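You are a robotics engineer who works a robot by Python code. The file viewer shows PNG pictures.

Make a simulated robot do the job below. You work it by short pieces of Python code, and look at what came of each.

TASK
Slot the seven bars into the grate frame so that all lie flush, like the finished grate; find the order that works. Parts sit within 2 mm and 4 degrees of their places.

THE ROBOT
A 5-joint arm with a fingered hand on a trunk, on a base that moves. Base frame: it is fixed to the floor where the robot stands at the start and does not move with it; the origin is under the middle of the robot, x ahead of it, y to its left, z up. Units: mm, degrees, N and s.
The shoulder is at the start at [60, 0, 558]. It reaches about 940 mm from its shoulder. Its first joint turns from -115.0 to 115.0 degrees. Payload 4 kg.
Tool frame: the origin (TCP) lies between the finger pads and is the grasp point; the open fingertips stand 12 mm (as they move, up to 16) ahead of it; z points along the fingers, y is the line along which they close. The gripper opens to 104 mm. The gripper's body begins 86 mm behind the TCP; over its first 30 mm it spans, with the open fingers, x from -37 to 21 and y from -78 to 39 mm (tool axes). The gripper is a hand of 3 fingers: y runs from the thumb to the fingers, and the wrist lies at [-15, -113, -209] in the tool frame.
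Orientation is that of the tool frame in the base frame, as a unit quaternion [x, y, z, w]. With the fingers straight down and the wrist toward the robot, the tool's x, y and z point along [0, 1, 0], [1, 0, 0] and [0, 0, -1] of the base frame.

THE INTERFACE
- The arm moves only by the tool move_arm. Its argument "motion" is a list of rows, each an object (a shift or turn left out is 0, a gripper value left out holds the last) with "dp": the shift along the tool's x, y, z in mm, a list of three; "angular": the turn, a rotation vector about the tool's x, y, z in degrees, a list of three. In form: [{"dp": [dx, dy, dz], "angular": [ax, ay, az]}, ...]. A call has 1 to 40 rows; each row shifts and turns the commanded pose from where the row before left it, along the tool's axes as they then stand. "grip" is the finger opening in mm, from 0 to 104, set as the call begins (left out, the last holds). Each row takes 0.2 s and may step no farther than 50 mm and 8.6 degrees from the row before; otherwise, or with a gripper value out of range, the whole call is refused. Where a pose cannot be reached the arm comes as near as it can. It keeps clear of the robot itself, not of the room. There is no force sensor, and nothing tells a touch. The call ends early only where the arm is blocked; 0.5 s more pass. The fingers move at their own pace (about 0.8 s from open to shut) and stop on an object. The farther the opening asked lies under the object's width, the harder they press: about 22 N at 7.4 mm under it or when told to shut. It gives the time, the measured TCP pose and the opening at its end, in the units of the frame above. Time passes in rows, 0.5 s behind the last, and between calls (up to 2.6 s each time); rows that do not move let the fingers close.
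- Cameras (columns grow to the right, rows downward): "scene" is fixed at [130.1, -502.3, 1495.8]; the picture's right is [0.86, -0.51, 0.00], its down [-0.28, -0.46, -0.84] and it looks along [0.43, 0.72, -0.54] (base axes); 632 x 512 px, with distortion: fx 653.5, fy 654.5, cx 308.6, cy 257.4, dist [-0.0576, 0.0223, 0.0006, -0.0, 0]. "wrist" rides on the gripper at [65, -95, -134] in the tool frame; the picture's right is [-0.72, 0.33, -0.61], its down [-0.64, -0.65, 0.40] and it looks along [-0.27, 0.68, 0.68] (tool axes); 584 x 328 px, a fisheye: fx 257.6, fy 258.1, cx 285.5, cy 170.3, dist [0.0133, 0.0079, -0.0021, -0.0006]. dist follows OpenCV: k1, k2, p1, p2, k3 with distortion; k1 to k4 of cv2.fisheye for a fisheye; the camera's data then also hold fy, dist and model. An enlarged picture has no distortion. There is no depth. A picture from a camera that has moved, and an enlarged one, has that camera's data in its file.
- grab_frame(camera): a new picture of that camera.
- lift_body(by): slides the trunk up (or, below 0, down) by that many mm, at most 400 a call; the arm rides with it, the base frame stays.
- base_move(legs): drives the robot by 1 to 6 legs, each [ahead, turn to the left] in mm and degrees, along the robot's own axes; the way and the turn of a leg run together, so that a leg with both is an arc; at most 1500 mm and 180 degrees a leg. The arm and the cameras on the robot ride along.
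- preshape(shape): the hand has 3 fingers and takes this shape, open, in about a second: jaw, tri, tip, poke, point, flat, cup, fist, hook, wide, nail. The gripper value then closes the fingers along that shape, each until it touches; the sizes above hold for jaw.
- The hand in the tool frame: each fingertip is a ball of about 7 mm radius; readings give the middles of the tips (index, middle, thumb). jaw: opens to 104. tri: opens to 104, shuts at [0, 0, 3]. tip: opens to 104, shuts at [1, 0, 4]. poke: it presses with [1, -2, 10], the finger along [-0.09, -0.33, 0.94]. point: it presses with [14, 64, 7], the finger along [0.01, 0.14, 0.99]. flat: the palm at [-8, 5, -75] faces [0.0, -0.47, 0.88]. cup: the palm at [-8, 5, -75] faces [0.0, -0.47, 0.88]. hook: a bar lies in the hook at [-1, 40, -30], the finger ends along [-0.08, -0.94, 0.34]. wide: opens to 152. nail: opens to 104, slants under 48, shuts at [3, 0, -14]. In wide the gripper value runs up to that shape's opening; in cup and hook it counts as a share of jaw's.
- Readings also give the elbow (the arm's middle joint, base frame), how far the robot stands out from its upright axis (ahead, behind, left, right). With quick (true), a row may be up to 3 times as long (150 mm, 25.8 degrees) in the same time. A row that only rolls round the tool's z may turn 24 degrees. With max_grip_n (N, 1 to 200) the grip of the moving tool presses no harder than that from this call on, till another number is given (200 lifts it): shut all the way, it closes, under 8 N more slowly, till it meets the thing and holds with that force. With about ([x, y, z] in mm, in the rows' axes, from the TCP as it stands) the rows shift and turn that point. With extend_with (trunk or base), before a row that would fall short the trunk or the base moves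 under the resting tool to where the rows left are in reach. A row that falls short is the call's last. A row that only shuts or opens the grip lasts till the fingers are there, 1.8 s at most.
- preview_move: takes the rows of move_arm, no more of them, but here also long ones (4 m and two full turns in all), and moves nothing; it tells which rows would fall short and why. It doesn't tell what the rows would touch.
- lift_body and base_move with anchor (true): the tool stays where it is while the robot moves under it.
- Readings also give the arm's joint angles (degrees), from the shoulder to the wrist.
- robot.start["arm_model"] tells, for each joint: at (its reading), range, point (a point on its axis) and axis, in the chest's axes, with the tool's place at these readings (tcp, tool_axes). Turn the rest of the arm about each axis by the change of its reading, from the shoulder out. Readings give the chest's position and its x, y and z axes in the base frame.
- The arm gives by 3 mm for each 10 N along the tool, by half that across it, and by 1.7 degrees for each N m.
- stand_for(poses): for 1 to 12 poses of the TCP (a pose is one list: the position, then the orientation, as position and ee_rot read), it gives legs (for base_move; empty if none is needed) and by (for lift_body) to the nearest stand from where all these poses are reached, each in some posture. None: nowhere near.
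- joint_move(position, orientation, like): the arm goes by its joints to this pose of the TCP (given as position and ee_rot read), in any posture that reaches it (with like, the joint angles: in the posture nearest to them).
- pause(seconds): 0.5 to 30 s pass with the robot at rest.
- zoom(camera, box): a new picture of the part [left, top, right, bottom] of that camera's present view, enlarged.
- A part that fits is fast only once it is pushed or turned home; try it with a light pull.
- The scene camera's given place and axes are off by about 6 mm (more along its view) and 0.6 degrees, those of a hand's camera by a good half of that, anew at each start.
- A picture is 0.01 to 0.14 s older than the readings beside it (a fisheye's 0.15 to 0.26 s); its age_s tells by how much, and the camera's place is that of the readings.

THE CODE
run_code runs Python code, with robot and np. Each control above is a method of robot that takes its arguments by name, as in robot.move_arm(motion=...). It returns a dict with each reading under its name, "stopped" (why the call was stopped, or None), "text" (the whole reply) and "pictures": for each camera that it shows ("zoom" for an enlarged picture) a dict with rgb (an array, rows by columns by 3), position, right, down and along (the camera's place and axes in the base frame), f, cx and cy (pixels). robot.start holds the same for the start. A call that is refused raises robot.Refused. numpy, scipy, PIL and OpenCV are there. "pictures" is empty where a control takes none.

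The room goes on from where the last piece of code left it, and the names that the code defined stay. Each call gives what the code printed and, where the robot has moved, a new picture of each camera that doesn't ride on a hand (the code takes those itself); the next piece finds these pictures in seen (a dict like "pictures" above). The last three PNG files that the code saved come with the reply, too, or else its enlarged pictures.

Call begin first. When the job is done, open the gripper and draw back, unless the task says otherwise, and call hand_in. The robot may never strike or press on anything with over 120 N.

Request:
begin()

```text
The code runs in /workdir/runs/start0.
clock: 0.0
position: [134.4, 280.9, 1211.3]
ee_rot: [0.161, 0.863, 0.478, 0.035]
grip_width: 103.8
shape: jaw
fingertips: [[5.6, 58.5, 3.3], [-10.8, 59.2, 3.8], [0.0, -59.2, 2.0]]
joint angles: [-71.4, -17.8, 0.0, 43.6, 0.0, 60.0, 5.4]
elbow: [38.1, -63.8, 892.2]
trunk travel left (down, up): [-71.0, 919.0]
robot x, y, heading: [-0.1, 2.4, 0.1]
stands out: [286.0, 286.0, 326.0, 326.0]
chest position: [-1.2, -0.8, 558.1]
chest axes: [[1.0, 0.0, 0.0], [0.0, 1.0, -0.0001], [0.0, 0.0001, 1.0]]
at 0 s; pictures: scene
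```

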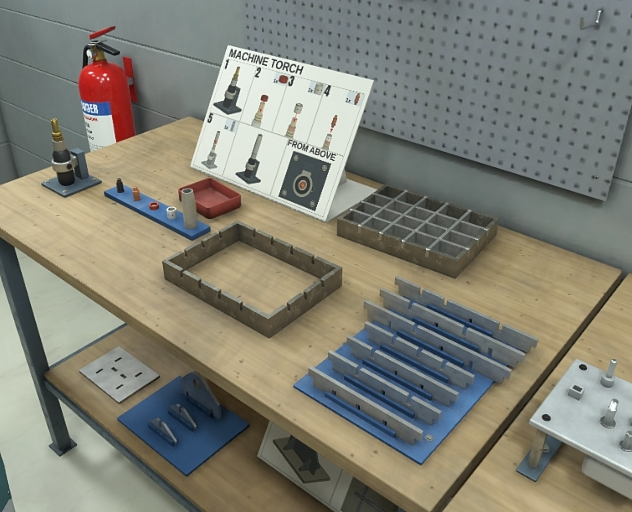

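```python
import json
print({k:v for k,v in robot.start.items() if k!='pictures'})
for k,v in robot.start['pictures'].items():
    print(k,{a:b for a,b in v.items() if a!='rgb'})
z1=robot.zoom(camera='scene',box=[285,265,545,475])
z2=robot.zoom(camera='scene',box=[150,205,355,345])
z3=robot.zoom(camera='scene',box=[325,170,510,290])
print(z1['text'])
print({a:b for a,b in z1['pictures']['zoom'].items() if a!='rgb'}, z1['pictures']['zoom']['rgb'].shape)
```

```text
{'stopped': None, 'text': 'clock: 0.0\nposition: [134.4, 280.9, 1211.3]\nee_rot: [0.161, 0.863, 0.478, 0.035]\ngrip_width: 103.8\nshape: jaw\nfingertips: [[5.6, 58.5, 3.3], [-10.8, 59.2, 3.8], [0.0, -59.2, 2.0]]\njoint angles: [-71.4, -17.8, 0.0, 43.6, 0.0, 60.0, 5.4]\nelbow: [38.1, -63.8, 892.2]\ntrunk travel left (down, up): [-71.0, 919.0]\nrobot x, y, heading: [-0.1, 2.4, 0.1]\nstands out: [286.0, 286.0, 326.0, 326.0]\nchest position: [-1.2, -0.8, 558.1]\nchest axes: [[1.0, 0.0, 0.0], [0.0, 1.0, -0.0001], [0.0, 0.0001, 1.0]]', 'clock': 0.0, 'position': [134.4, 280.9, 1211.3], 'ee_rot': [0.161, 0.863, 0.478, 0.035], 'grip_width': 103.8, 'shape': 'jaw', 'fingertips': [[5.6, 58.5, 3.3], [-10.8, 59.2, 3.8], [0.0, -59.2, 2.0]], 'joint angles': [-71.4, -17.8, 0.0, 43.6, 0.0, 60.0, 5.4], 'elbow': [38.1, -63.8, 892.2], 'trunk travel left (down, up)': [-71.0, 919.0], 'robot x, y, heading': [-0.1, 2.4, 0.1], 'stands out': [286.0, 286.0, 326.0, 326.0], 'chest position': [-1.2, -0.8, 558.1], 'chest axes': [[1.0, 0.0, 0.0], [0.0, 1.0, -0.0001], [0.0, 0.0001, 1.0]], 'arm_model': {'at': [-71.4, -17.76, 0.0, 43.65, 0.0, 60.0, 5.38], 'range': [[-112.0, 112.0], [-18.0, 155.0], [0.0, 0.0], [2.0, 147.0], [0.0, 0.0], [-115.0, 115.0], [-172.0, 172.0]], 'point': [[60.0, 0.0, -99.9], [60.0, 0.0, 0.1], [50.1, -29.5, 97.0], [38.3, -64.5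, 334.7], [43.4, -49.4, 453.1], [77.0, 50.4, 670.0], [99.3, 116.5, 675.1]], 'axis': [[0.0, 0.0001, -1.0], [-0.9478, 0.3189, 0.0], [0.0, 0.0, 0.0], [-0.9478, 0.3189, 0.0], [0.0, 0.0, 0.0], [-0.9478, 0.3189, 0.0], [0.3181, 0.9453, 0.0718]], 'slides': [False, False, False, False, False, False, False], 'tcp': [135.3, 281.0, 653.3], 'tool_axes': [[-0.9457, 0.3111, 0.0936], [0.2443, 0.4909, 0.8363], [0.2142, 0.8138, -0.5402]]}}
scene {'position': array([ 130.1, -502.3, 1495.8]), 'right': array([ 0.8597, -0.5109,  0.    ]), 'down': array([-0.2762, -0.4647, -0.8413]), 'along': array([ 0.4298,  0.7232, -0.5406]), 'f': 653.5, 'cx': 308.6, 'cy': 257.4, 'fy': 654.5, 'dist': array([-0.0576,  0.0223,  0.0006, -0.    ,  0.    ]), 'model': 'radial', 'age_s': 0.024}
wrist {'position': array([  22.6,  145.3, 1210.6]), 'right': array([ 0.6282, -0.5641,  0.536 ]), 'down': array([ 0.5318, -0.1917, -0.825 ]), 'along': array([0.5681, 0.8031, 0.1795]), 'f': 257.6, 'cx': 285.5, 'cy': 170.3, 'fy': 258.1, 'dist': array([ 0.0133,  0.0079, -0.0021, -0.0006]), 'model': 'fisheye', 'age_s': 0.257}
2.40 times; it has an f, cx and cy of its own
{'position': array([ 130.1, -502.3, 1495.8]), 'right': array([ 0.8597, -0.5109,  0.    ]), 'down': array([-0.2762, -0.4647, -0.8413]), 'along': array([ 0.4298,  0.7232, -0.5406]), 'f': 1569.5, 'cx': 57.0, 'cy': -17.9, 'age_s': 0.024} (511, 632, 3)
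at 0 s; pictures: 002_zoom.png, 003_zoom.png, 004_zoom.png
```

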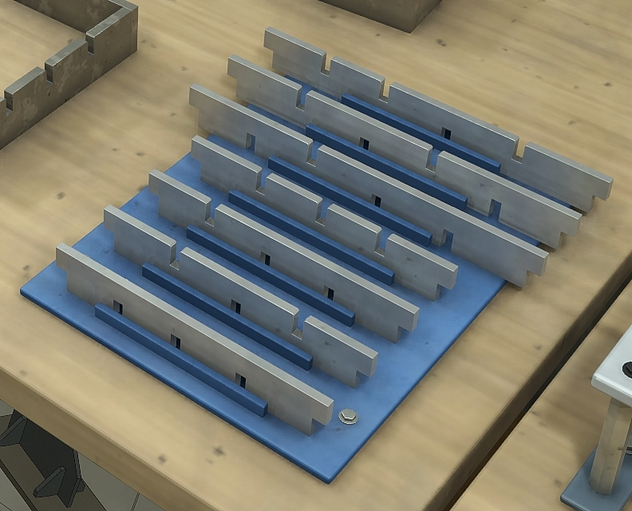

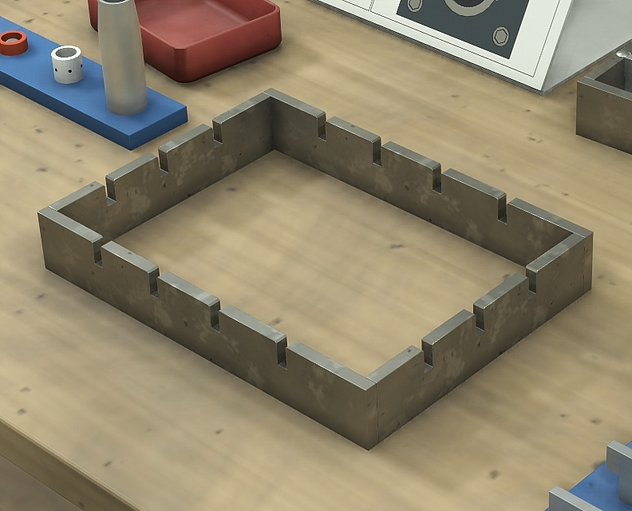

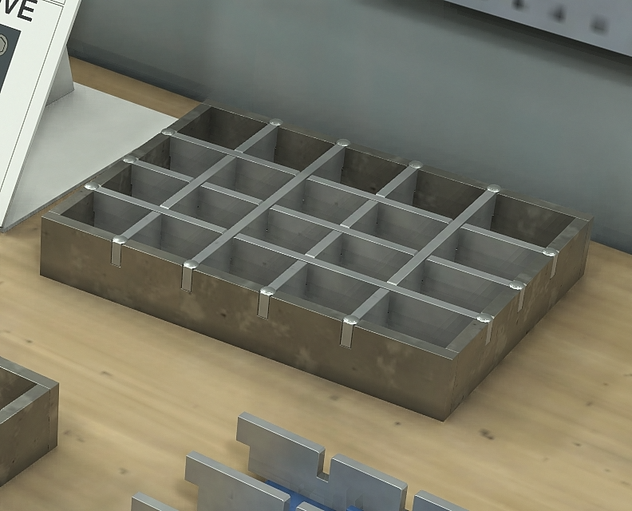

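```python
from PIL import Image
z1=robot.zoom(camera='scene',box=[295,345,435,455])
z2=robot.zoom(camera='scene',box=[335,305,485,425])
z3=robot.zoom(camera='scene',box=[355,270,545,400])
```

```text
at 0 s; pictures: 005_zoom.png, 006_zoom.png, 007_zoom.png
```

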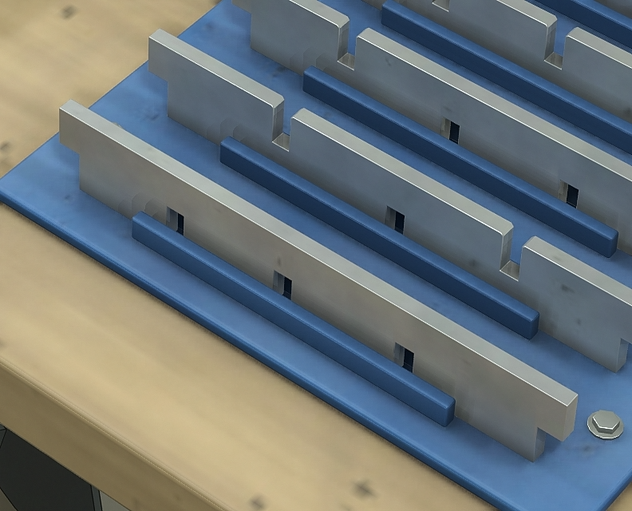

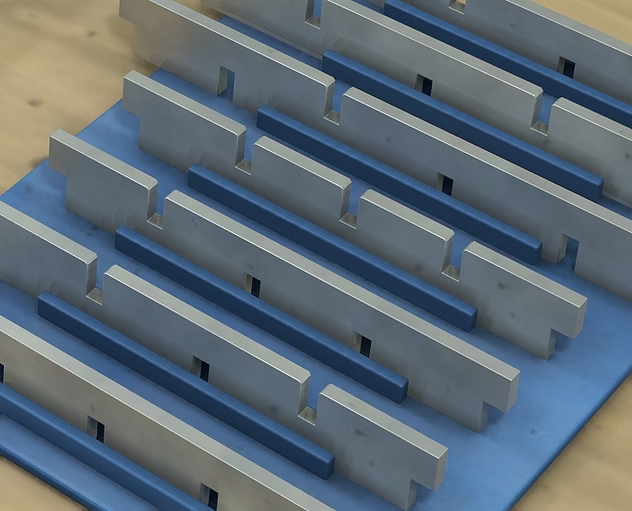

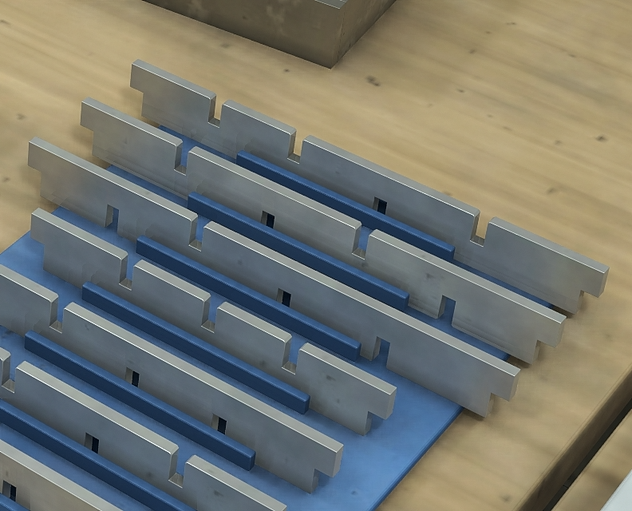

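```python
import cv2, pickle
from scipy.spatial.transform import Rotation as Rot
from scipy.optimize import least_squares
np.set_printoptions(precision=2,suppress=True,linewidth=150)
AM=robot.start['arm_model']
def camR(c): return np.array([c['right'],c['down'],c['along']]).T
def ray(c,uv):
    uv=np.array(uv,float).reshape(-1,2)
    K=np.array([[c['f'],0,c['cx']],[0,c.get('fy',c['f']),c['cy']],[0,0,1.]])
    if c.get('model')=='fisheye':
        n=cv2.fisheye.undistortPoints(uv.reshape(-1,1,2),K,np.array(c['dist'],float)).reshape(-1,2)
    elif c.get('model')=='radial':
        n=cv2.undistortPoints(uv.reshape(-1,1,2),K,np.array(c['dist'],float)).reshape(-1,2)
    else:
        n=(uv-K[:2,2])/np.array([K[0,0],K[1,1]])
    d=np.c_[n,np.ones(len(n))]@camR(c).T
    return d/np.linalg.norm(d,axis=1,keepdims=True)
def proj(c,P):
    P=np.array(P,float).reshape(-1,3)
    X=(P-c['position'])@camR(c)
    fx,fy=c['f'],c.get('fy',c['f'])
    if c.get('model')=='fisheye':
        r=np.hypot(X[:,0],X[:,1]); th=np.arctan2(r,X[:,2]); k=c['dist']
        td=th*(1+k[0]*th**2+k[1]*th**4+k[2]*th**6+k[3]*th**8)
        n=X[:,:2]*(td/np.maximum(r,1e-9))[:,None]
    else:
        n=X[:,:2]/X[:,2:]
        if c.get('model')=='radial':
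            k1,k2,p1,p2,k3=c['dist']; r2=(n**2).sum(1); x,y=n.T
            s=1+k1*r2+k2*r2**2+k3*r2**3
            n=np.c_[x*s+2*p1*x*y+p2*(r2+2*x*x),y*s+p1*(r2+2*y*y)+2*p2*x*y]
    return n*[fx,fy]+[c['cx'],c['cy']]
def onz(c,uv,z):
    d=ray(c,uv); t=(z-c['position'][2])/d[:,2]
    return c['position']+d*t[:,None]
S0=robot.start['pictures']['scene']
print('foot',onz(S0,[[60,448]],0))
for z in (750,800,850,900):
    print(z,onz(S0,[[0,215],[436,511],[0,185],[163,262],[270,314],[342,267],[238,223],[309,368],[422,430],[396,277],[537,342]],z)[:,:2].round(0).tolist())
w=robot.grab_frame(camera='wrist')
Image.fromarray(w['pictures']['wrist']['rgb']).resize((1168,656)).save('w.png')
z=robot.zoom(camera='scene',box=[0,170,300,500])
Image.fromarray(z['pictures']['zoom']['rgb']).save('z.png')
```

```text
foot [[163.18 983.19   0.  ]]
750 [[187.0, 1031.0], [551.0, -124.0], [213.0, 1202.0], [452.0, 636.0], [562.0, 365.0], [764.0, 429.0], [658.0, 704.0], [549.0, 201.0], [625.0, -3.0], [837.0, 342.0], [929.0, 52.0]]
800 [[183.0, 929.0], [523.0, -150.0], [207.0, 1088.0], [430.0, 560.0], [533.0, 307.0], [721.0, 366.0], [623.0, 623.0], [521.0, 154.0], [592.0, -37.0], [790.0, 286.0], [876.0, 14.0]]
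850 [[179.0, 826.0], [495.0, -175.0], [202.0, 974.0], [409.0, 483.0], [504.0, 249.0], [679.0, 304.0], [587.0, 542.0], [493.0, 107.0], [559.0, -70.0], [743.0, 229.0], [822.0, -23.0]]
900 [[175.0, 723.0], [466.0, -200.0], [196.0, 859.0], [387.0, 407.0], [475.0, 190.0], [636.0, 241.0], [552.0, 461.0], [465.0, 60.0], [525.0, -104.0], [695.0, 173.0], [769.0, -60.0]]
at 0 s; pictures: w.png, z.png
```

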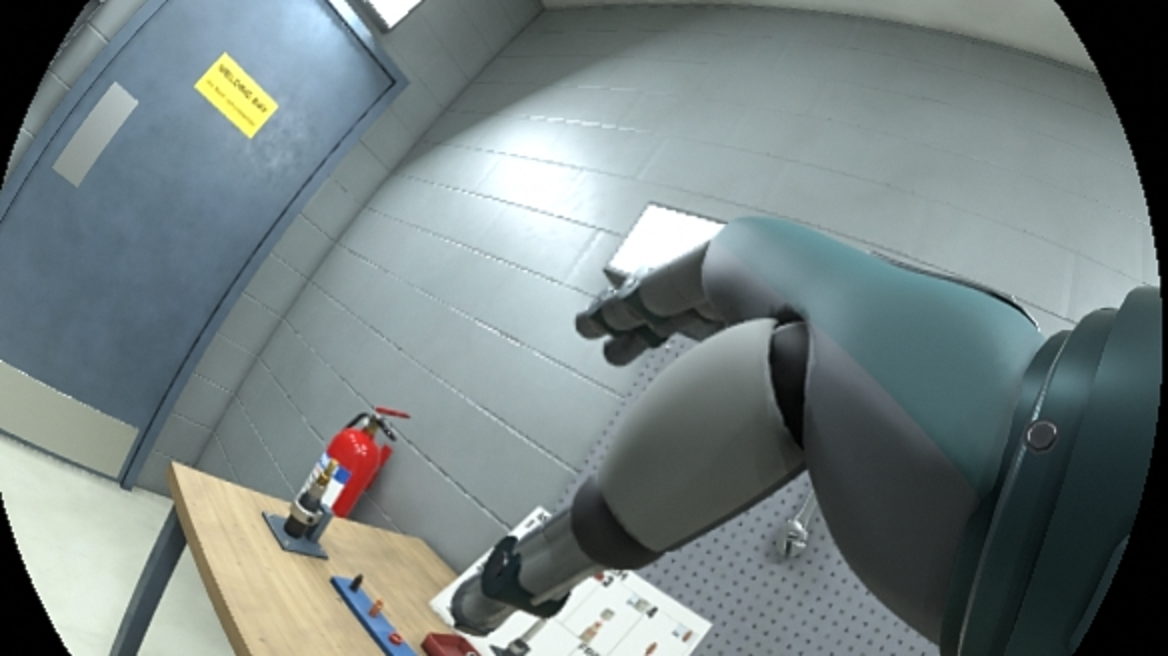

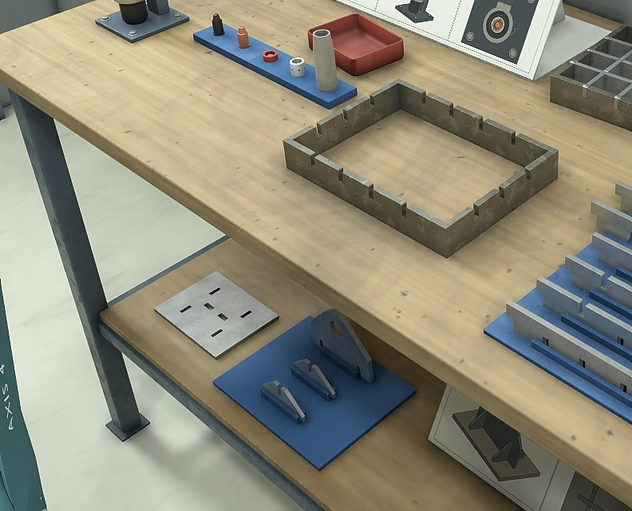

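```python
def tri(obs):
    A=np.zeros((3,3)); b=np.zeros(3)
    for c,uv in obs:
        d=ray(c,uv)[0]; M=np.eye(3)-np.outer(d,d); A+=M; b+=M@c['position']
    P=np.linalg.solve(A,b)
    return P,[np.linalg.norm(np.cross(P-c['position'],ray(c,uv)[0])) for c,uv in obs]
W0=w['pictures']['wrist']
print(tri([(S0,[54,118]),(W0,[167.5,230])]))
print(tri([(S0,[190,117]),(W0,[211,269])]))
print(tri([(S0,[120,179]),(W0,[180,287.5])]))
IDX=[0,1,3,5,6]
def fk(q):
    # q: 5 joints, chest frame
    p=np.array(AM['tcp'],float); R=np.array(AM['tool_axes'],float).T
    for j,i in reversed(list(enumerate(IDX))):
        a=np.array(AM['axis'][i]); a=a/np.linalg.norm(a); o=np.array(AM['point'][i])
        Q=Rot.from_rotvec(a*np.radians(q[j]-AM['at'][i])).as_matrix()
        p=o+Q@(p-o); R=Q@R
    return p,R
for q in ([0,0,0,0,0],[0,90,0,0,0],[0,45,60,38,0],[0,45,60,38,5.38]):
    p,R=fk(q); print(q,p); print(R.round(4))
R0=Rot.from_quat(robot.start['ee_rot']).as_matrix()
print(R0.round(4)); print(np.array(AM['tool_axes']).T)
print('roll axis in tool',(np.array(AM['tool_axes'])@np.array(AM['axis'][6])).round(4))
print('wrist in tool',np.array(AM['tool_axes'])@(np.array(AM['point'][5])-AM['tcp']),np.array(AM['tool_axes'])@(np.array(AM['point'][6])-AM['tcp']))
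for z in (830,860,890):
    print(z,onz(W0,[[86,231],[120,327]],z))
```

```text
(array([ 356.93, 1039.3 ,  954.68]), [np.float64(0.45979301374555964), np.float64(0.4597930137455345)])
(array([ 787.48, 1309.27,  785.67]), [np.float64(0.08288481004858836), np.float64(0.08288481004864477)])
(array([453.97, 904.37, 825.26]), [np.float64(4.021550209699854), np.float64(4.021550209700058)])
[0, 0, 0, 0, 0] [ 95.24  14.93 929.44]
[[-0.  -0.8  0.6]
 [ 1.  -0.   0. ]
 [ 0.   0.6  0.8]]
[0, 90, 0, 0, 0] [989.35  15.05 -35.13]
[[-0.   0.6  0.8]
 [ 1.  -0.   0. ]
 [ 0.   0.8 -0.6]]
[0, 45, 60, 38, 0] [792.02  15.04 -51.18]
[[ 0.  1.  0.]
 [ 1. -0.  0.]
 [ 0.  0. -1.]]
[0, 45, 60, 38, 5.38] [793.27  18.29 -50.23]
[[ 0.07  1.    0.  ]
 [ 1.   -0.07  0.06]
 [ 0.06 -0.   -1.  ]]
[[-0.95  0.24  0.21]
 [ 0.31  0.49  0.81]
 [ 0.09  0.84 -0.54]]
[[-0.95  0.24  0.21]
 [ 0.31  0.49  0.81]
 [ 0.09  0.84 -0.54]]
roll axis in tool [-0.   0.6  0.8]
wrist in tool [ -15.04 -113.48 -209.17] [ -15.09  -71.32 -153.36]
830 [[ 91.45 976.53 830.  ]
 [204.95 595.61 830.  ]]
860 [[ 86.03 911.01 860.  ]
 [190.58 560.12 860.  ]]
890 [[ 80.6  845.49 890.  ]
 [176.2  524.62 890.  ]]
at 0 s; pictures: none, as the robot has not moved
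```

```python
def Rz(a): return Rot.from_euler('z',a,degrees=True).as_matrix()
def Ry(a): return Rot.from_euler('y',a,degrees=True).as_matrix()
def Rx(a): return Rot.from_euler('x',a,degrees=True).as_matrix()
c37,s37=np.cos(np.radians(37)),np.sin(np.radians(37))
RT0=np.array([[0,-c37,s37],[1,0,0],[0,s37,c37]])
print(fk([0,0,0,0,0])[1]-RT0)
WT=np.array([15.04,113.48,209.17])
RAX=np.array([0,s37,c37])
last=None; LOG=[]
def upd(r,show=True):
    global last
    last=r; LOG.append({k:v for k,v in r.items() if k not in('pictures','text')})
    if show: print('t',r['clock'],'pos',r['position'],'grip',r['grip_width'],'q',[r['joint angles'][i] for i in IDX],'base',r['robot x, y, heading'],'chest',r['chest position'],'stop',r['stopped'])
    return r
def cur(): return np.array(last['position'],float),Rot.from_quat(last['ee_rot']).as_matrix()
def shoulder():
    return np.array(last['chest position'])+60*np.array(last['chest axes'][0])
def orient(az,pitch,roll): return Rz(az)@Ry(pitch)@Rz(roll)@RT0
def pose_at(p,pitch,roll,sh=None):
    sh=shoulder() if sh is None else sh
    p=np.array(p,float); o=orient(0,pitch,roll)@WT
    d=p-sh; az=np.degrees(np.arctan2(d[1],d[0])-np.arcsin(o[1]/np.hypot(d[0],d[1])))
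    return orient(az,pitch,roll),az
print(orient(0,143,0).round(3), fk([0,45,60,38,20])[1]-orient(0,143,20))
upd(robot.lift_body(by=400))
upd(robot.lift_body(by=200))
r=upd(robot.base_move(legs=[[0,17.5]]))
print(r['text'])
```

```text
[[-0. -0. -0.]
 [-0. -0.  0.]
 [ 0. -0.  0.]]
[[ 0.  1. -0.]
 [ 1.  0.  0.]
 [ 0. -0. -1.]] [[-0.  0.  0.]
 [-0. -0.  0.]
 [ 0.  0.  0.]]
t 5.3 pos [134.1, 281.5, 1611.4] grip 103.8 q [-71.4, -17.6, 43.1, 60.3, 5.4] base [-0.1, 2.4, 0.1] chest [-0.5, -1.5, 957.8] stop None
t 8.3 pos [135.4, 281.9, 1809.5] grip 103.8 q [-71.4, -17.8, 43.8, 60.0, 5.4] base [-0.1, 2.4, 0.1] chest [0.7, 0.1, 1157.4] stop None
t 9.7 pos [42.9, 308.6, 1812.2] grip 103.8 q [-71.4, -17.6, 43.4, 60.1, 5.4] base [0.3, -0.2, 17.6] chest [0.7, -0.3, 1157.4] stop None
clock: 9.7
position: [42.9, 308.6, 1812.2]
ee_rot: [0.026, 0.878, 0.477, -0.039]
grip_width: 103.8
shape: jaw
fingertips: [[5.6, 58.5, 3.3], [-10.8, 59.2, 3.8], [0.0, -59.2, 2.0]]
joint angles: [-71.4, -17.6, 0.0, 43.4, 0.0, 60.1, 5.4]
elbow: [57.3, -47.6, 1493.4]
trunk travel left (down, up): [-671.0, 319.0]
robot x, y, heading: [0.3, -0.2, 17.6]
stands out: [286.0, 286.0, 326.0, 326.0]
chest position: [0.7, -0.3, 1157.4]
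chest axes: [[0.9521, 0.3059, -0.0001], [-0.3059, 0.9521, 0.0], [0.0001, 0.0, 1.0]]
at 10 s; pictures: scene
```

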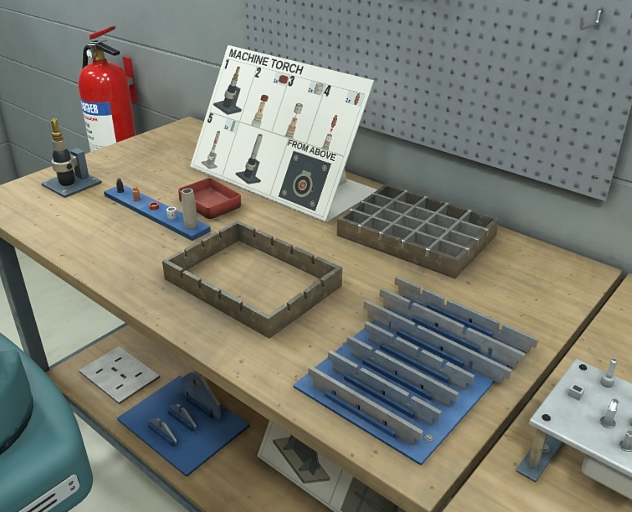

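```python
def jm(p,pitch,roll,show=True):
    R,az=pose_at(p,pitch,roll)
    return upd(robot.joint_move(position=[float(x) for x in p],orientation=Rot.from_matrix(R).as_quat().tolist()),show)
def grab(cam='wrist'):
    return robot.grab_frame(camera=cam)['pictures'][cam]
def zoom(cam,box):
    return robot.zoom(camera=cam,box=[int(round(b)) for b in box])['pictures']['zoom']
def save(c,name,s=1):
    im=Image.fromarray(c['rgb'] if isinstance(c,dict) else c)
    if s!=1: im=im.resize((int(im.width*s),int(im.height*s)),Image.LANCZOS)
    im.save(name)
jm([450,380,1350],143,0)
jm([540,400,1050],160,0)
robot.pause(seconds=0.5)
W1=grab(); save(W1,'w.png',2)
print({k:v for k,v in W1.items() if k!='rgb'})
```

```text
t 11.9 pos [450.4, 378.5, 1349.8] grip 103.8 q [-23.2, 5.4, 79.9, 57.5, 0.1] base [0.3, -0.2, 17.6] chest [0.6, -0.2, 1157.4] stop None
t 13.6 pos [539.2, 400.4, 1050.1] grip 103.7 q [-19.1, 37.0, 79.3, 43.9, -0.1] base [0.3, -0.2, 17.6] chest [0.4, -0.2, 1157.4] stop None
{'position': array([ 458.4,  421.3, 1207.2]), 'right': array([ 0.83, -0.28,  0.49]), 'down': array([-0.21, -0.96, -0.19]), 'along': array([ 0.52,  0.06, -0.85]), 'f': 257.6, 'cx': 285.5, 'cy': 170.3, 'fy': 258.1, 'dist': array([ 0.01,  0.01, -0.  , -0.  ]), 'model': 'fisheye', 'age_s': 0.246}
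at 14 s; pictures: scene, w.png
```

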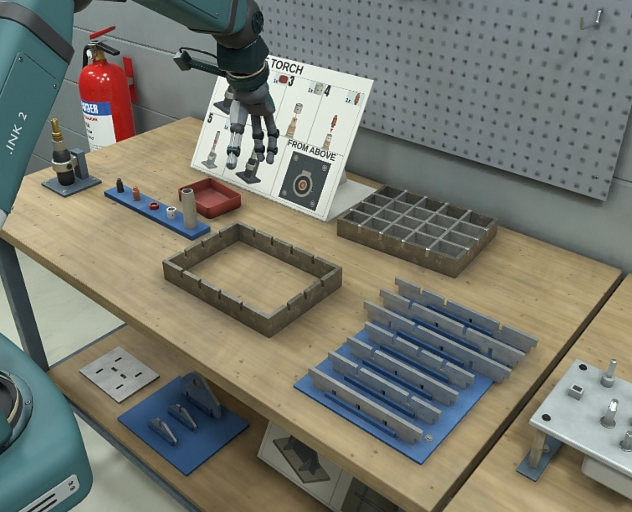

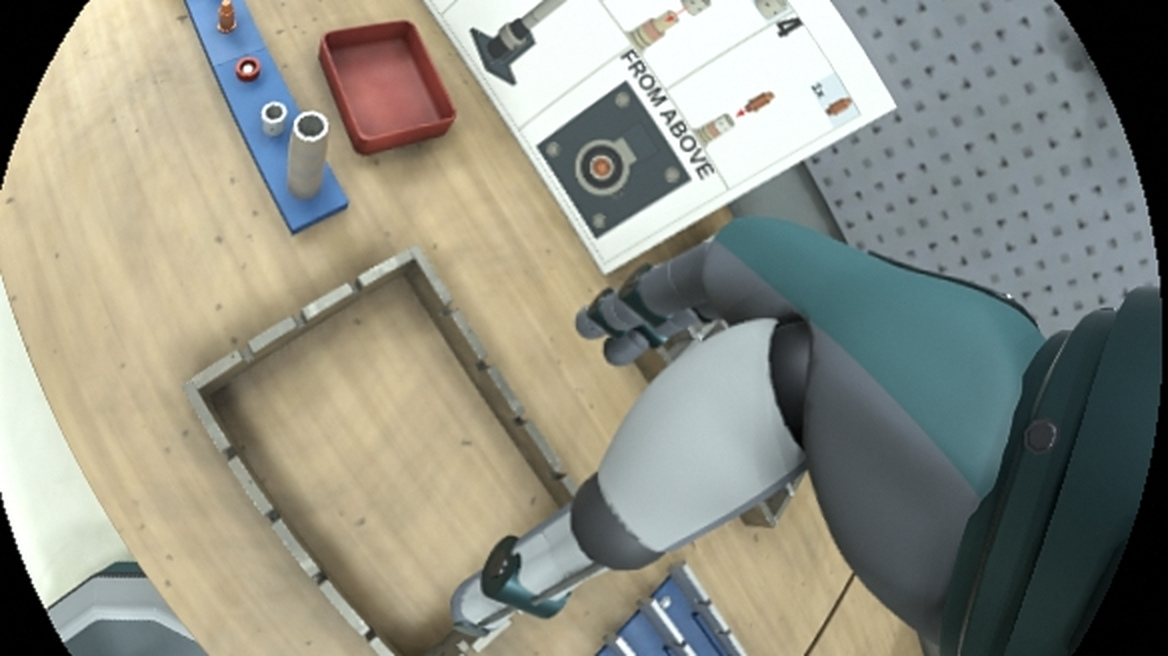

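```python
Z=zoom('wrist',[80,110,300,328]); print({k:v for k,v in Z.items() if k!='rgb'},Z['rgb'].shape); save(Z,'a.png',2)
Z=zoom('wrist',[130,115,230,185]); print({k:v for k,v in Z.items() if k!='rgb'},Z['rgb'].shape); save(Z,'b.png',2)
Z=zoom('scene',[160,20,320,180]); save(Z,'c.png',1.5)
```

```text
{'position': array([ 458.4,  421.3, 1207.2]), 'right': array([ 0.83, -0.28,  0.49]), 'down': array([-0.21, -0.96, -0.19]), 'along': array([ 0.52,  0.06, -0.85]), 'f': 461.3, 'cx': 554.4, 'cy': 149.1, 'age_s': 0.246} (584, 584, 3)
{'position': array([ 458.4,  421.3, 1207.2]), 'right': array([ 0.83, -0.28,  0.49]), 'down': array([-0.21, -0.96, -0.19]), 'along': array([ 0.52,  0.06, -0.85]), 'f': 1222.8, 'cx': 851.5, 'cy': 403.7, 'age_s': 0.246} (584, 584, 3)
at 14 s; pictures: a.png, b.png, c.png
```

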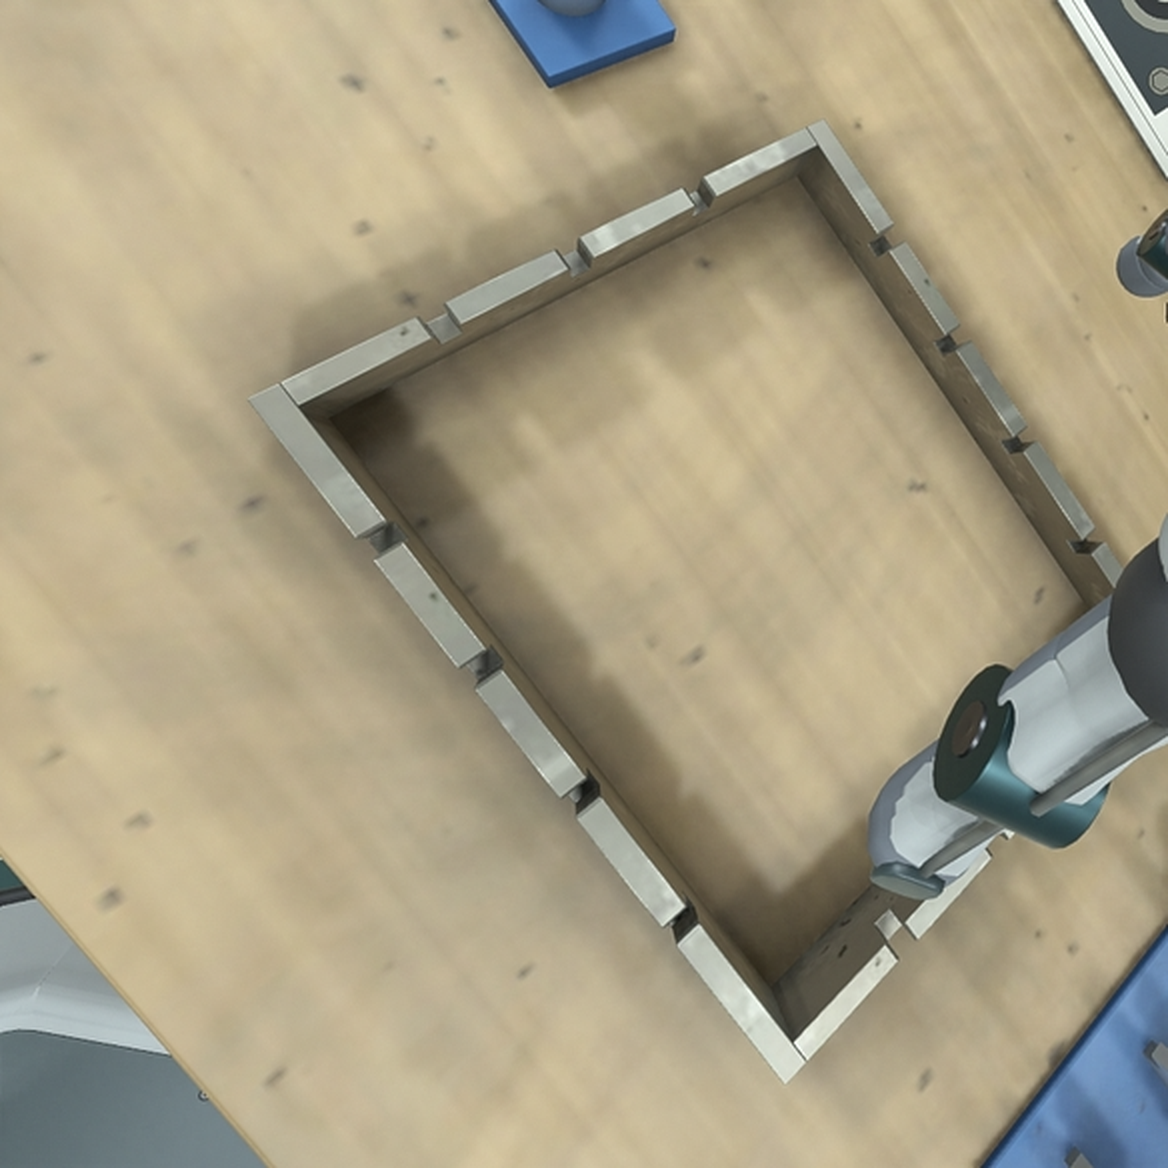

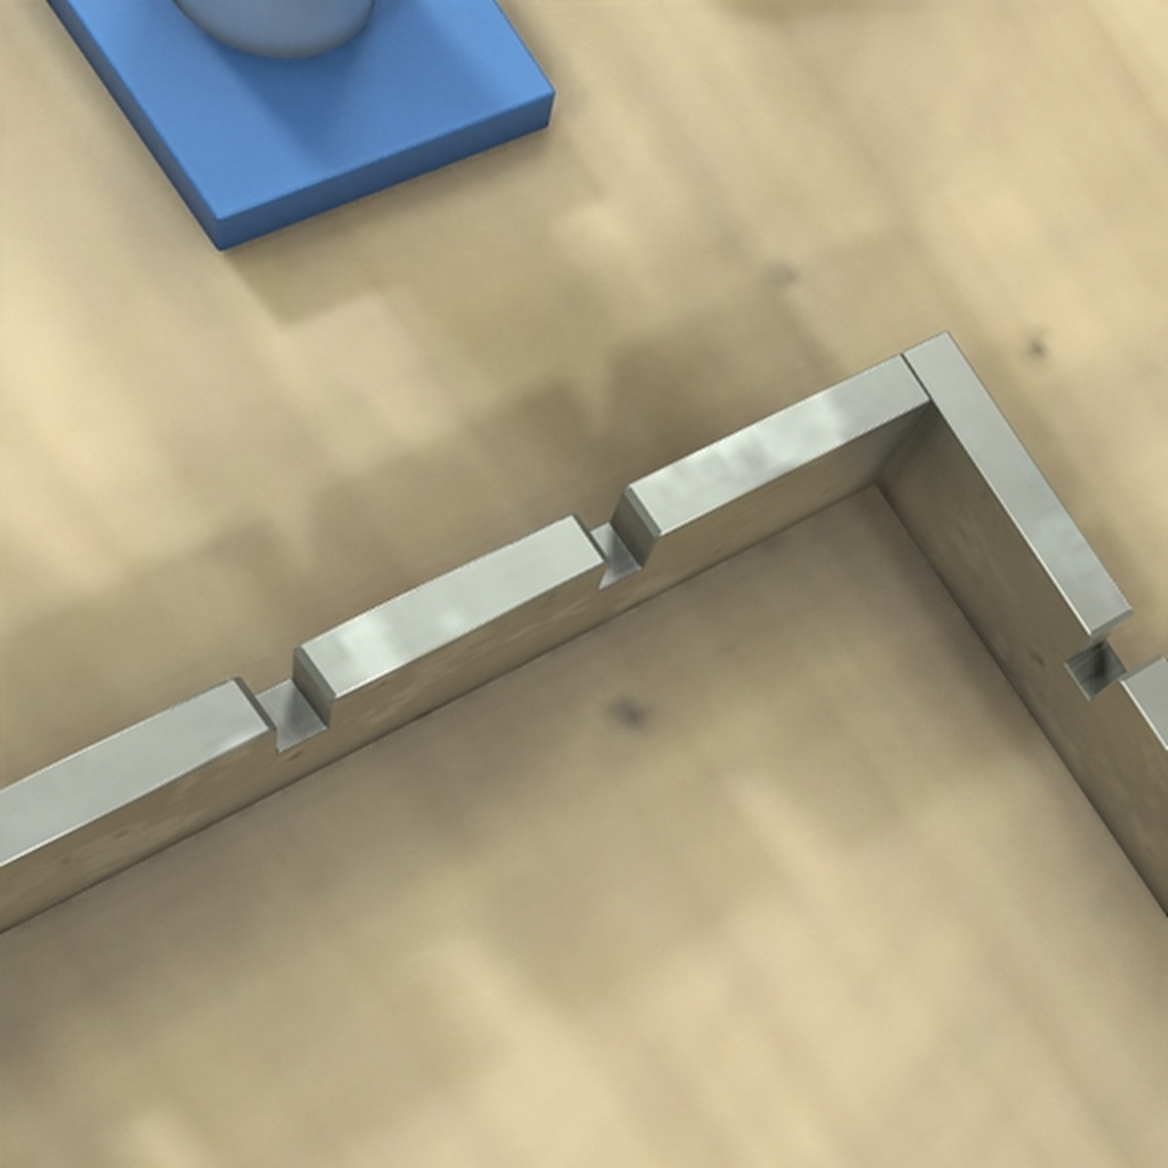

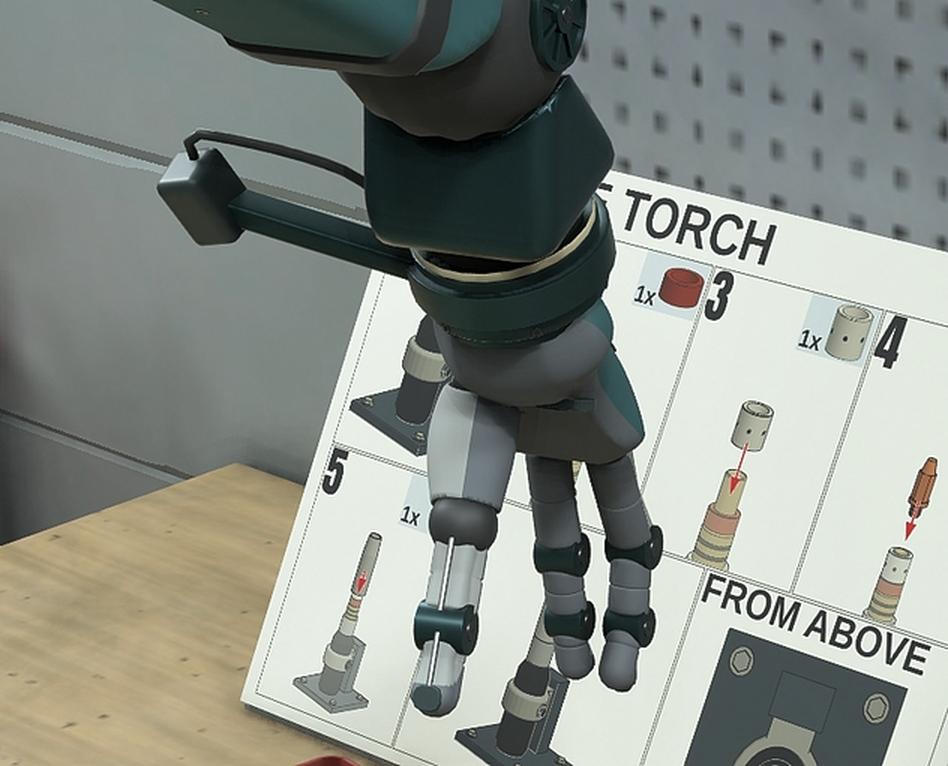

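```python
import time
def hires(cam,pts=None,box=None,s=5,tile=100,margin=8):
    c=grab(cam); H,Wd=c['rgb'].shape[:2]
    if box is None:
        if pts is None: box=[0,0,Wd,H]
        else:
            uv=proj(c,pts); box=[uv[:,0].min()-margin,uv[:,1].min()-margin,uv[:,0].max()+margin,uv[:,1].max()+margin]
    l,t,r_,b=[int(round(x)) for x in box]; l=max(l,0);t=max(t,0);r_=min(r_,Wd);b=min(b,H)
    out={k:v for k,v in c.items() if k!='rgb'}
    out.update(f=c['f']*s,fy=c['fy']*s,cx=(c['cx']-l+0.5)*s-0.5,cy=(c['cy']-t+0.5)*s-0.5,cam=cam)
    out['tool']=cur() ; out['reading']={k:v for k,v in last.items() if k not in('pictures','text')}
    img=cv2.resize(c['rgb'][t:b,l:r_],None,fx=s,fy=s,interpolation=cv2.INTER_CUBIC)
    nx=int(np.ceil((r_-l)/tile)); ny=int(np.ceil((b-t)/tile))
    xs=np.linspace(l,r_,nx+1).round().astype(int); ys=np.linspace(t,b,ny+1).round().astype(int)
    for i in range(nx):
        for j in range(ny):
            bx=[max(xs[i]-3,0),max(ys[j]-3,0),min(xs[i+1]+3,Wd),min(ys[j+1]+3,H)]
            try: Z=zoom(cam,bx)
            except robot.Refused as e:
                continue
            u0,u1,v0,v1=(xs[i]-l)*s,(xs[i+1]-l)*s,(ys[j]-t)*s,(ys[j+1]-t)*s
            U,V=np.meshgrid(np.arange(u0,u1),np.arange(v0,v1))
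            d=ray(out,np.c_[U.ravel(),V.ravel()])
            m=proj(Z,Z['position']+d*1000).reshape(U.shape+(2,)).astype(np.float32)
            wv=cv2.remap(Z['rgb'],m[...,0],m[...,1],cv2.INTER_CUBIC)
            ok=(m[...,0]>=1)&(m[...,1]>=1)&(m[...,0]<Z['rgb'].shape[1]-2)&(m[...,1]<Z['rgb'].shape[0]-2)
            img[v0:v1,u0:u1][ok]=wv[ok]
    out['rgb']=img
    return out
t0=time.time()
FB=np.array([[415,550,820],[525,280,820],[730,350,820],[620,630,820],[415,550,780],[525,280,780],[730,350,780],[620,630,780.]])
RB=np.array([[500,160,820],[590,-70,820],[890,-10,820],[780,300,820],[500,160,780],[590,-70,780],[890,-10,780],[780,300,780.]])
V={}
V['f1']=hires('wrist',FB); print(time.time()-t0,V['f1']['rgb'].shape)
V['s0']=hires('scene',box=[150,175,550,470],s=6,tile=90); print(time.time()-t0,V['s0']['rgb'].shape)
save(V['f1'],'a.png'); save(V['s0'],'b.png',0.6)
```

```text
8.910139322280884 (1175, 1125, 3)
24.100406885147095 (1770, 2400, 3)
at 14 s; pictures: a.png, b.png
```

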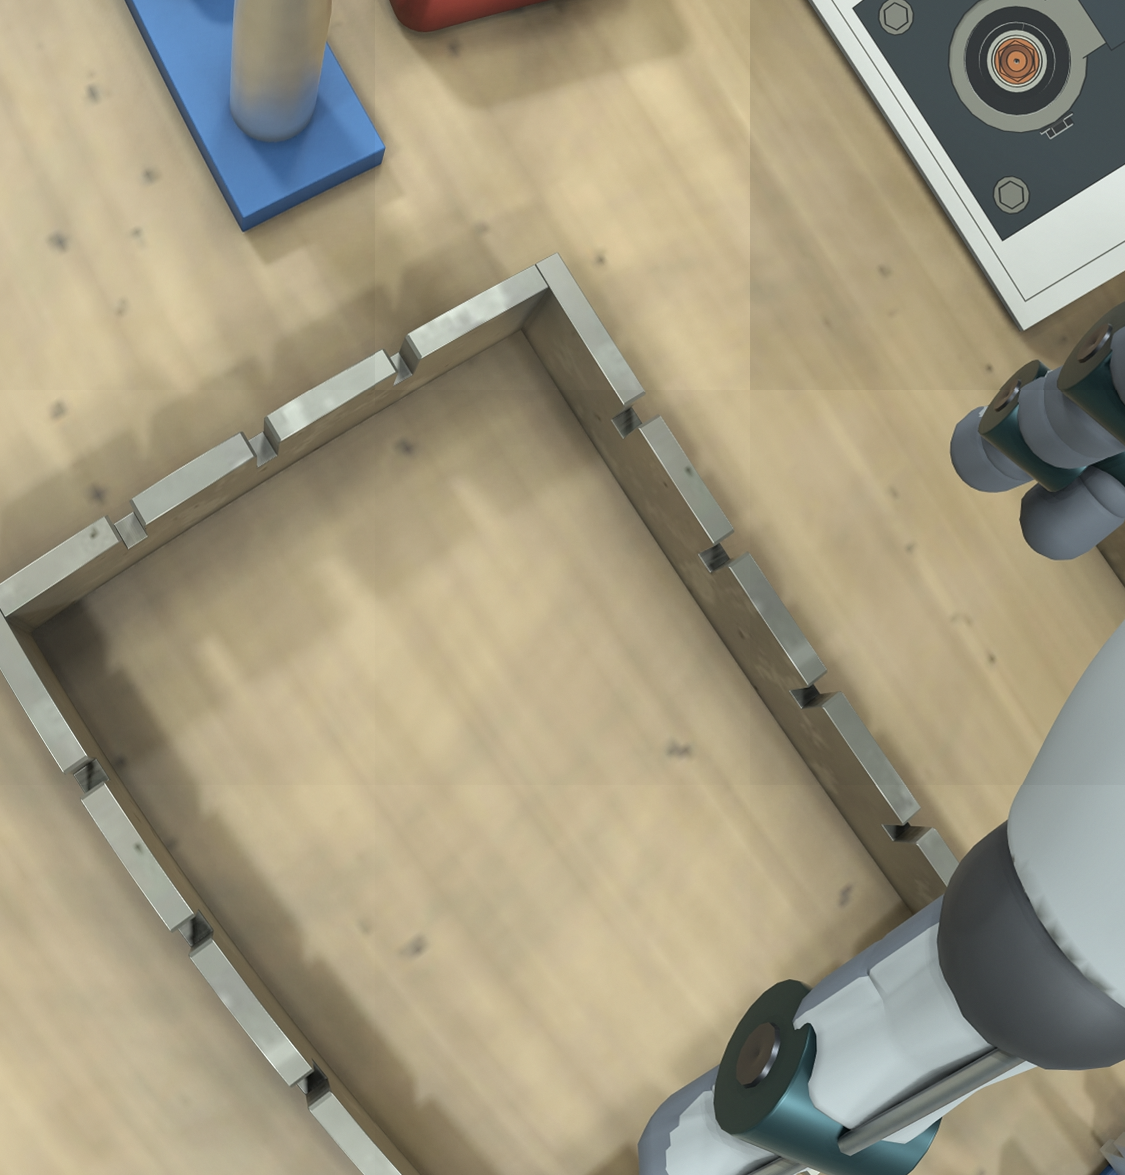

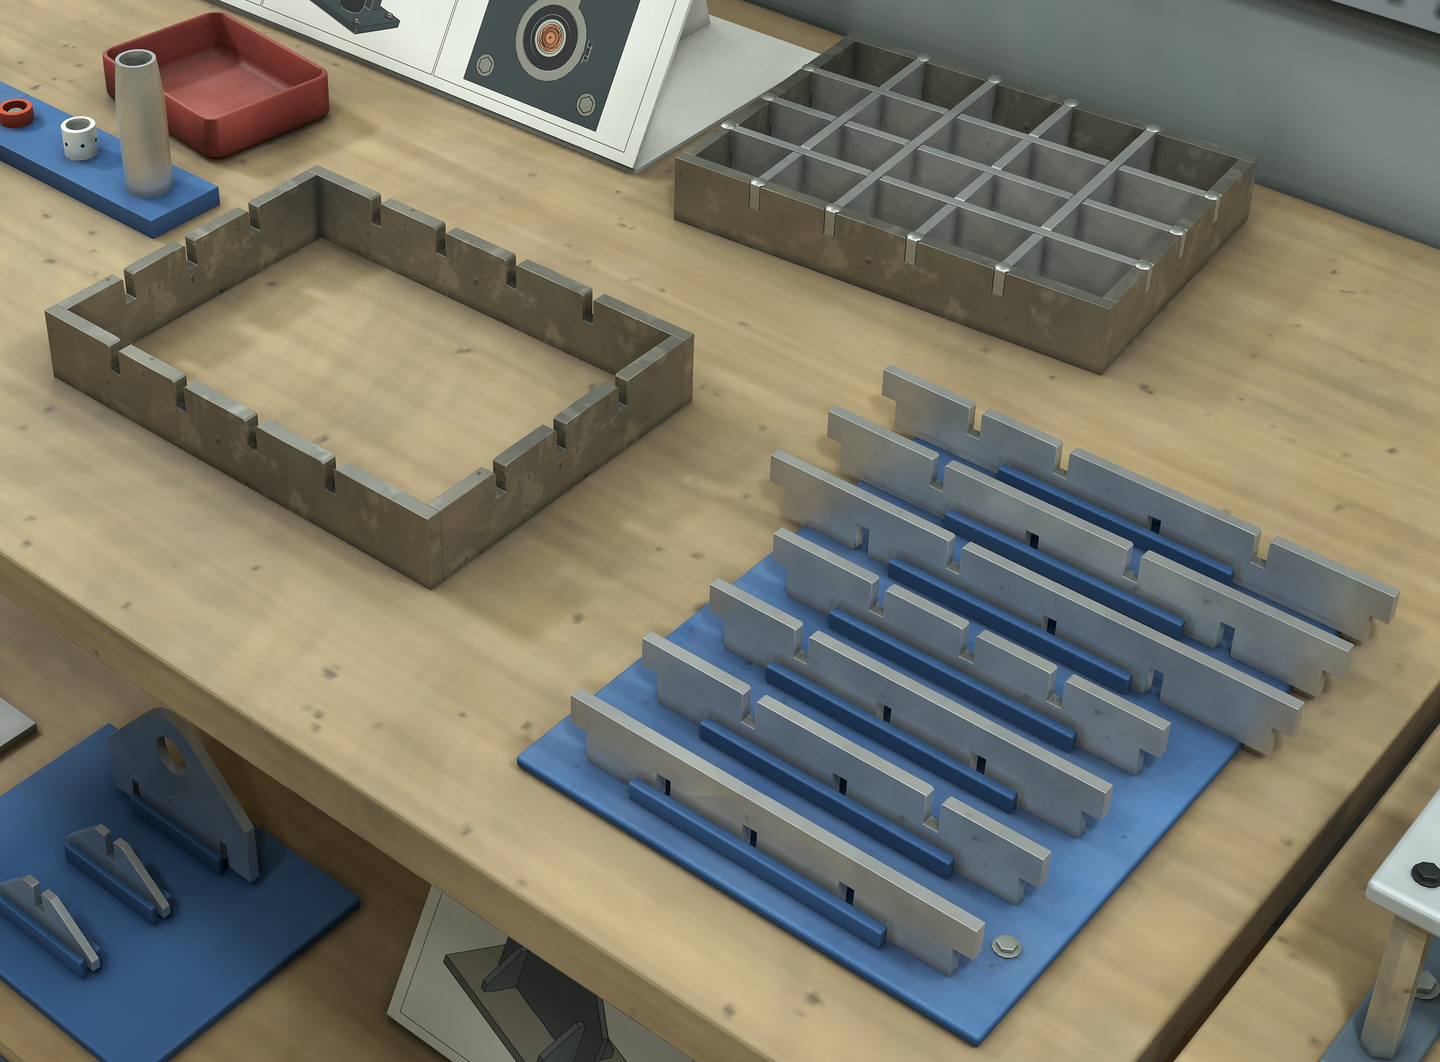

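```python
FB=np.array([[395,540,840],[505,250,840],[720,320,840],[610,620,840],[395,540,790],[505,250,790],[720,320,790],[610,620,790.]])
RB=np.array([[480,140,840],[570,-90,840],[870,-30,840],[760,280,840],[480,140,790],[570,-90,790],[870,-30,790],[760,280,790.]])
def view(name,p,pitch,roll,pts):
    jm(p,pitch,roll); upd(robot.pause(seconds=0.5),False)
    V[name]=hires('wrist',pts,margin=15); return V[name]
view('f2',[580,330,1000],175,0,FB)
view('f3',[570,430,1000],170,-70,FB)
view('f4',[560,330,1000],170,70,FB)
save(V['f2'],'a.png',0.5);save(V['f3'],'b.png',0.5);save(V['f4'],'c.png',0.5)
```

```text
t 15.2 pos [580.5, 330.7, 999.9] grip 103.7 q [-11.6, 49.9, 64.1, 61.1, -0.1] base [0.3, -0.2, 17.6] chest [0.4, -0.0, 1157.4] stop None
t 17.6 pos [570.1, 429.3, 1000.9] grip 103.7 q [-23.4, 54.3, 56.1, 59.8, -70.0] base [0.3, -0.2, 17.6] chest [0.7, -0.1, 1157.4] stop None
t 21.0 pos [559.7, 329.6, 999.5] grip 103.7 q [-10.3, 37.4, 87.7, 45.0, 70.2] base [0.3, -0.2, 17.6] chest [0.7, -0.1, 1157.4] stop None
at 21 s; pictures: scene, a.png, b.png, c.png
```

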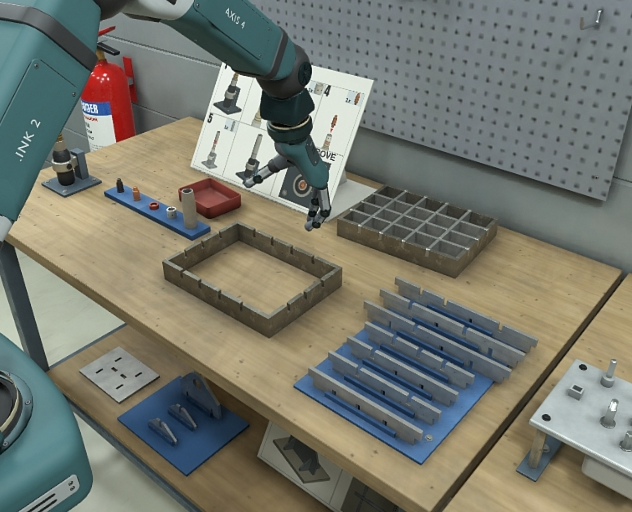

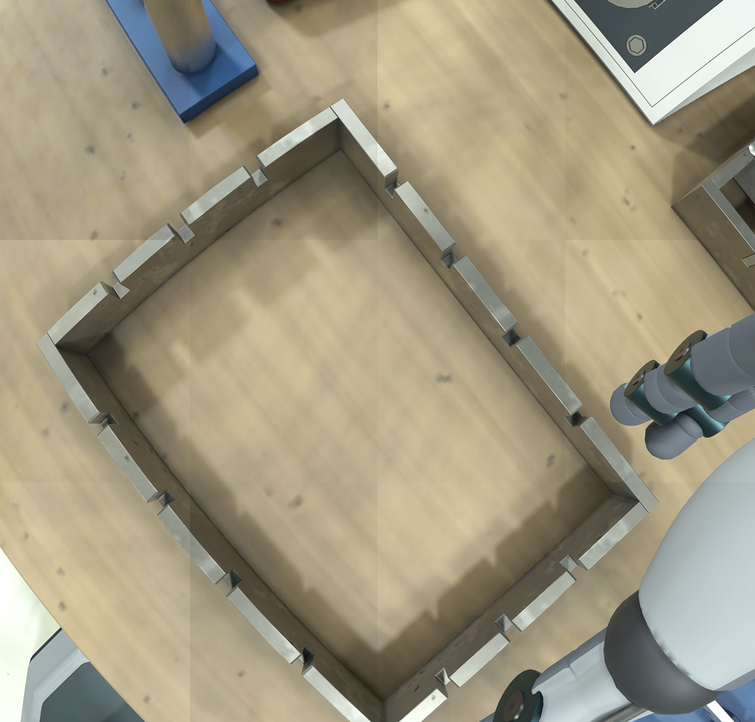

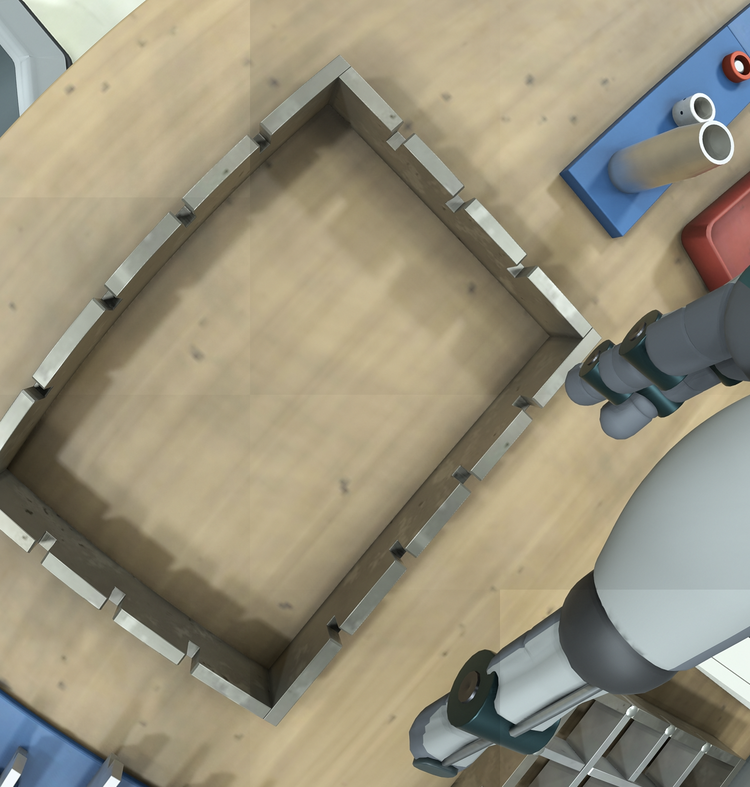

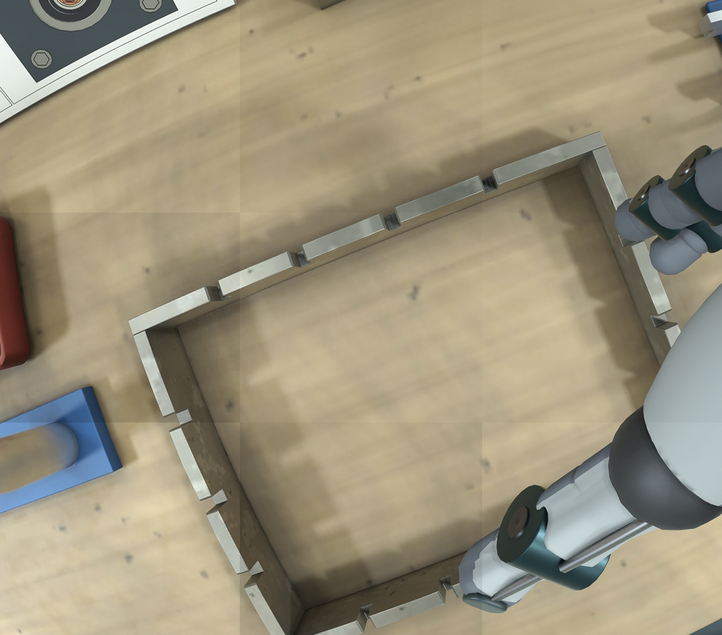

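```python
view('r1',[640,0,1000],165,0,RB)
view('r2',[740,40,1000],170,0,RB)
view('r3',[700,120,1000],170,-70,RB)
view('r4',[580,-20,990],150,20,RB)
save(V['r1'],'a.png',0.6);save(V['r2'],'b.png',0.6);save(V['r3'],'c.png',0.6)
```

```text
t 23.3 pos [640.6, 0.8, 1000.7] grip 103.7 q [21.0, 38.4, 85.0, 41.8, 0.2] base [0.3, -0.2, 17.6] chest [0.7, -0.2, 1157.4] stop None
t 25.6 pos [739.6, 39.4, 999.3] grip 103.7 q [17.3, 64.2, 37.4, 68.4, 0.2] base [0.3, -0.2, 17.6] chest [0.5, -0.3, 1157.4] stop None
t 27.9 pos [699.5, 119.5, 1000.4] grip 103.7 q [6.4, 52.6, 59.5, 57.9, -70.0] base [0.3, -0.2, 17.6] chest [0.8, -0.3, 1157.4] stop None
t 30.6 pos [579.9, -20.2, 991.4] grip 103.7 q [24.9, 23.7, 115.8, 10.2, 20.0] base [0.3, -0.2, 17.6] chest [0.6, -0.3, 1157.4] stop None
at 31 s; pictures: scene, a.png, b.png, c.png
```

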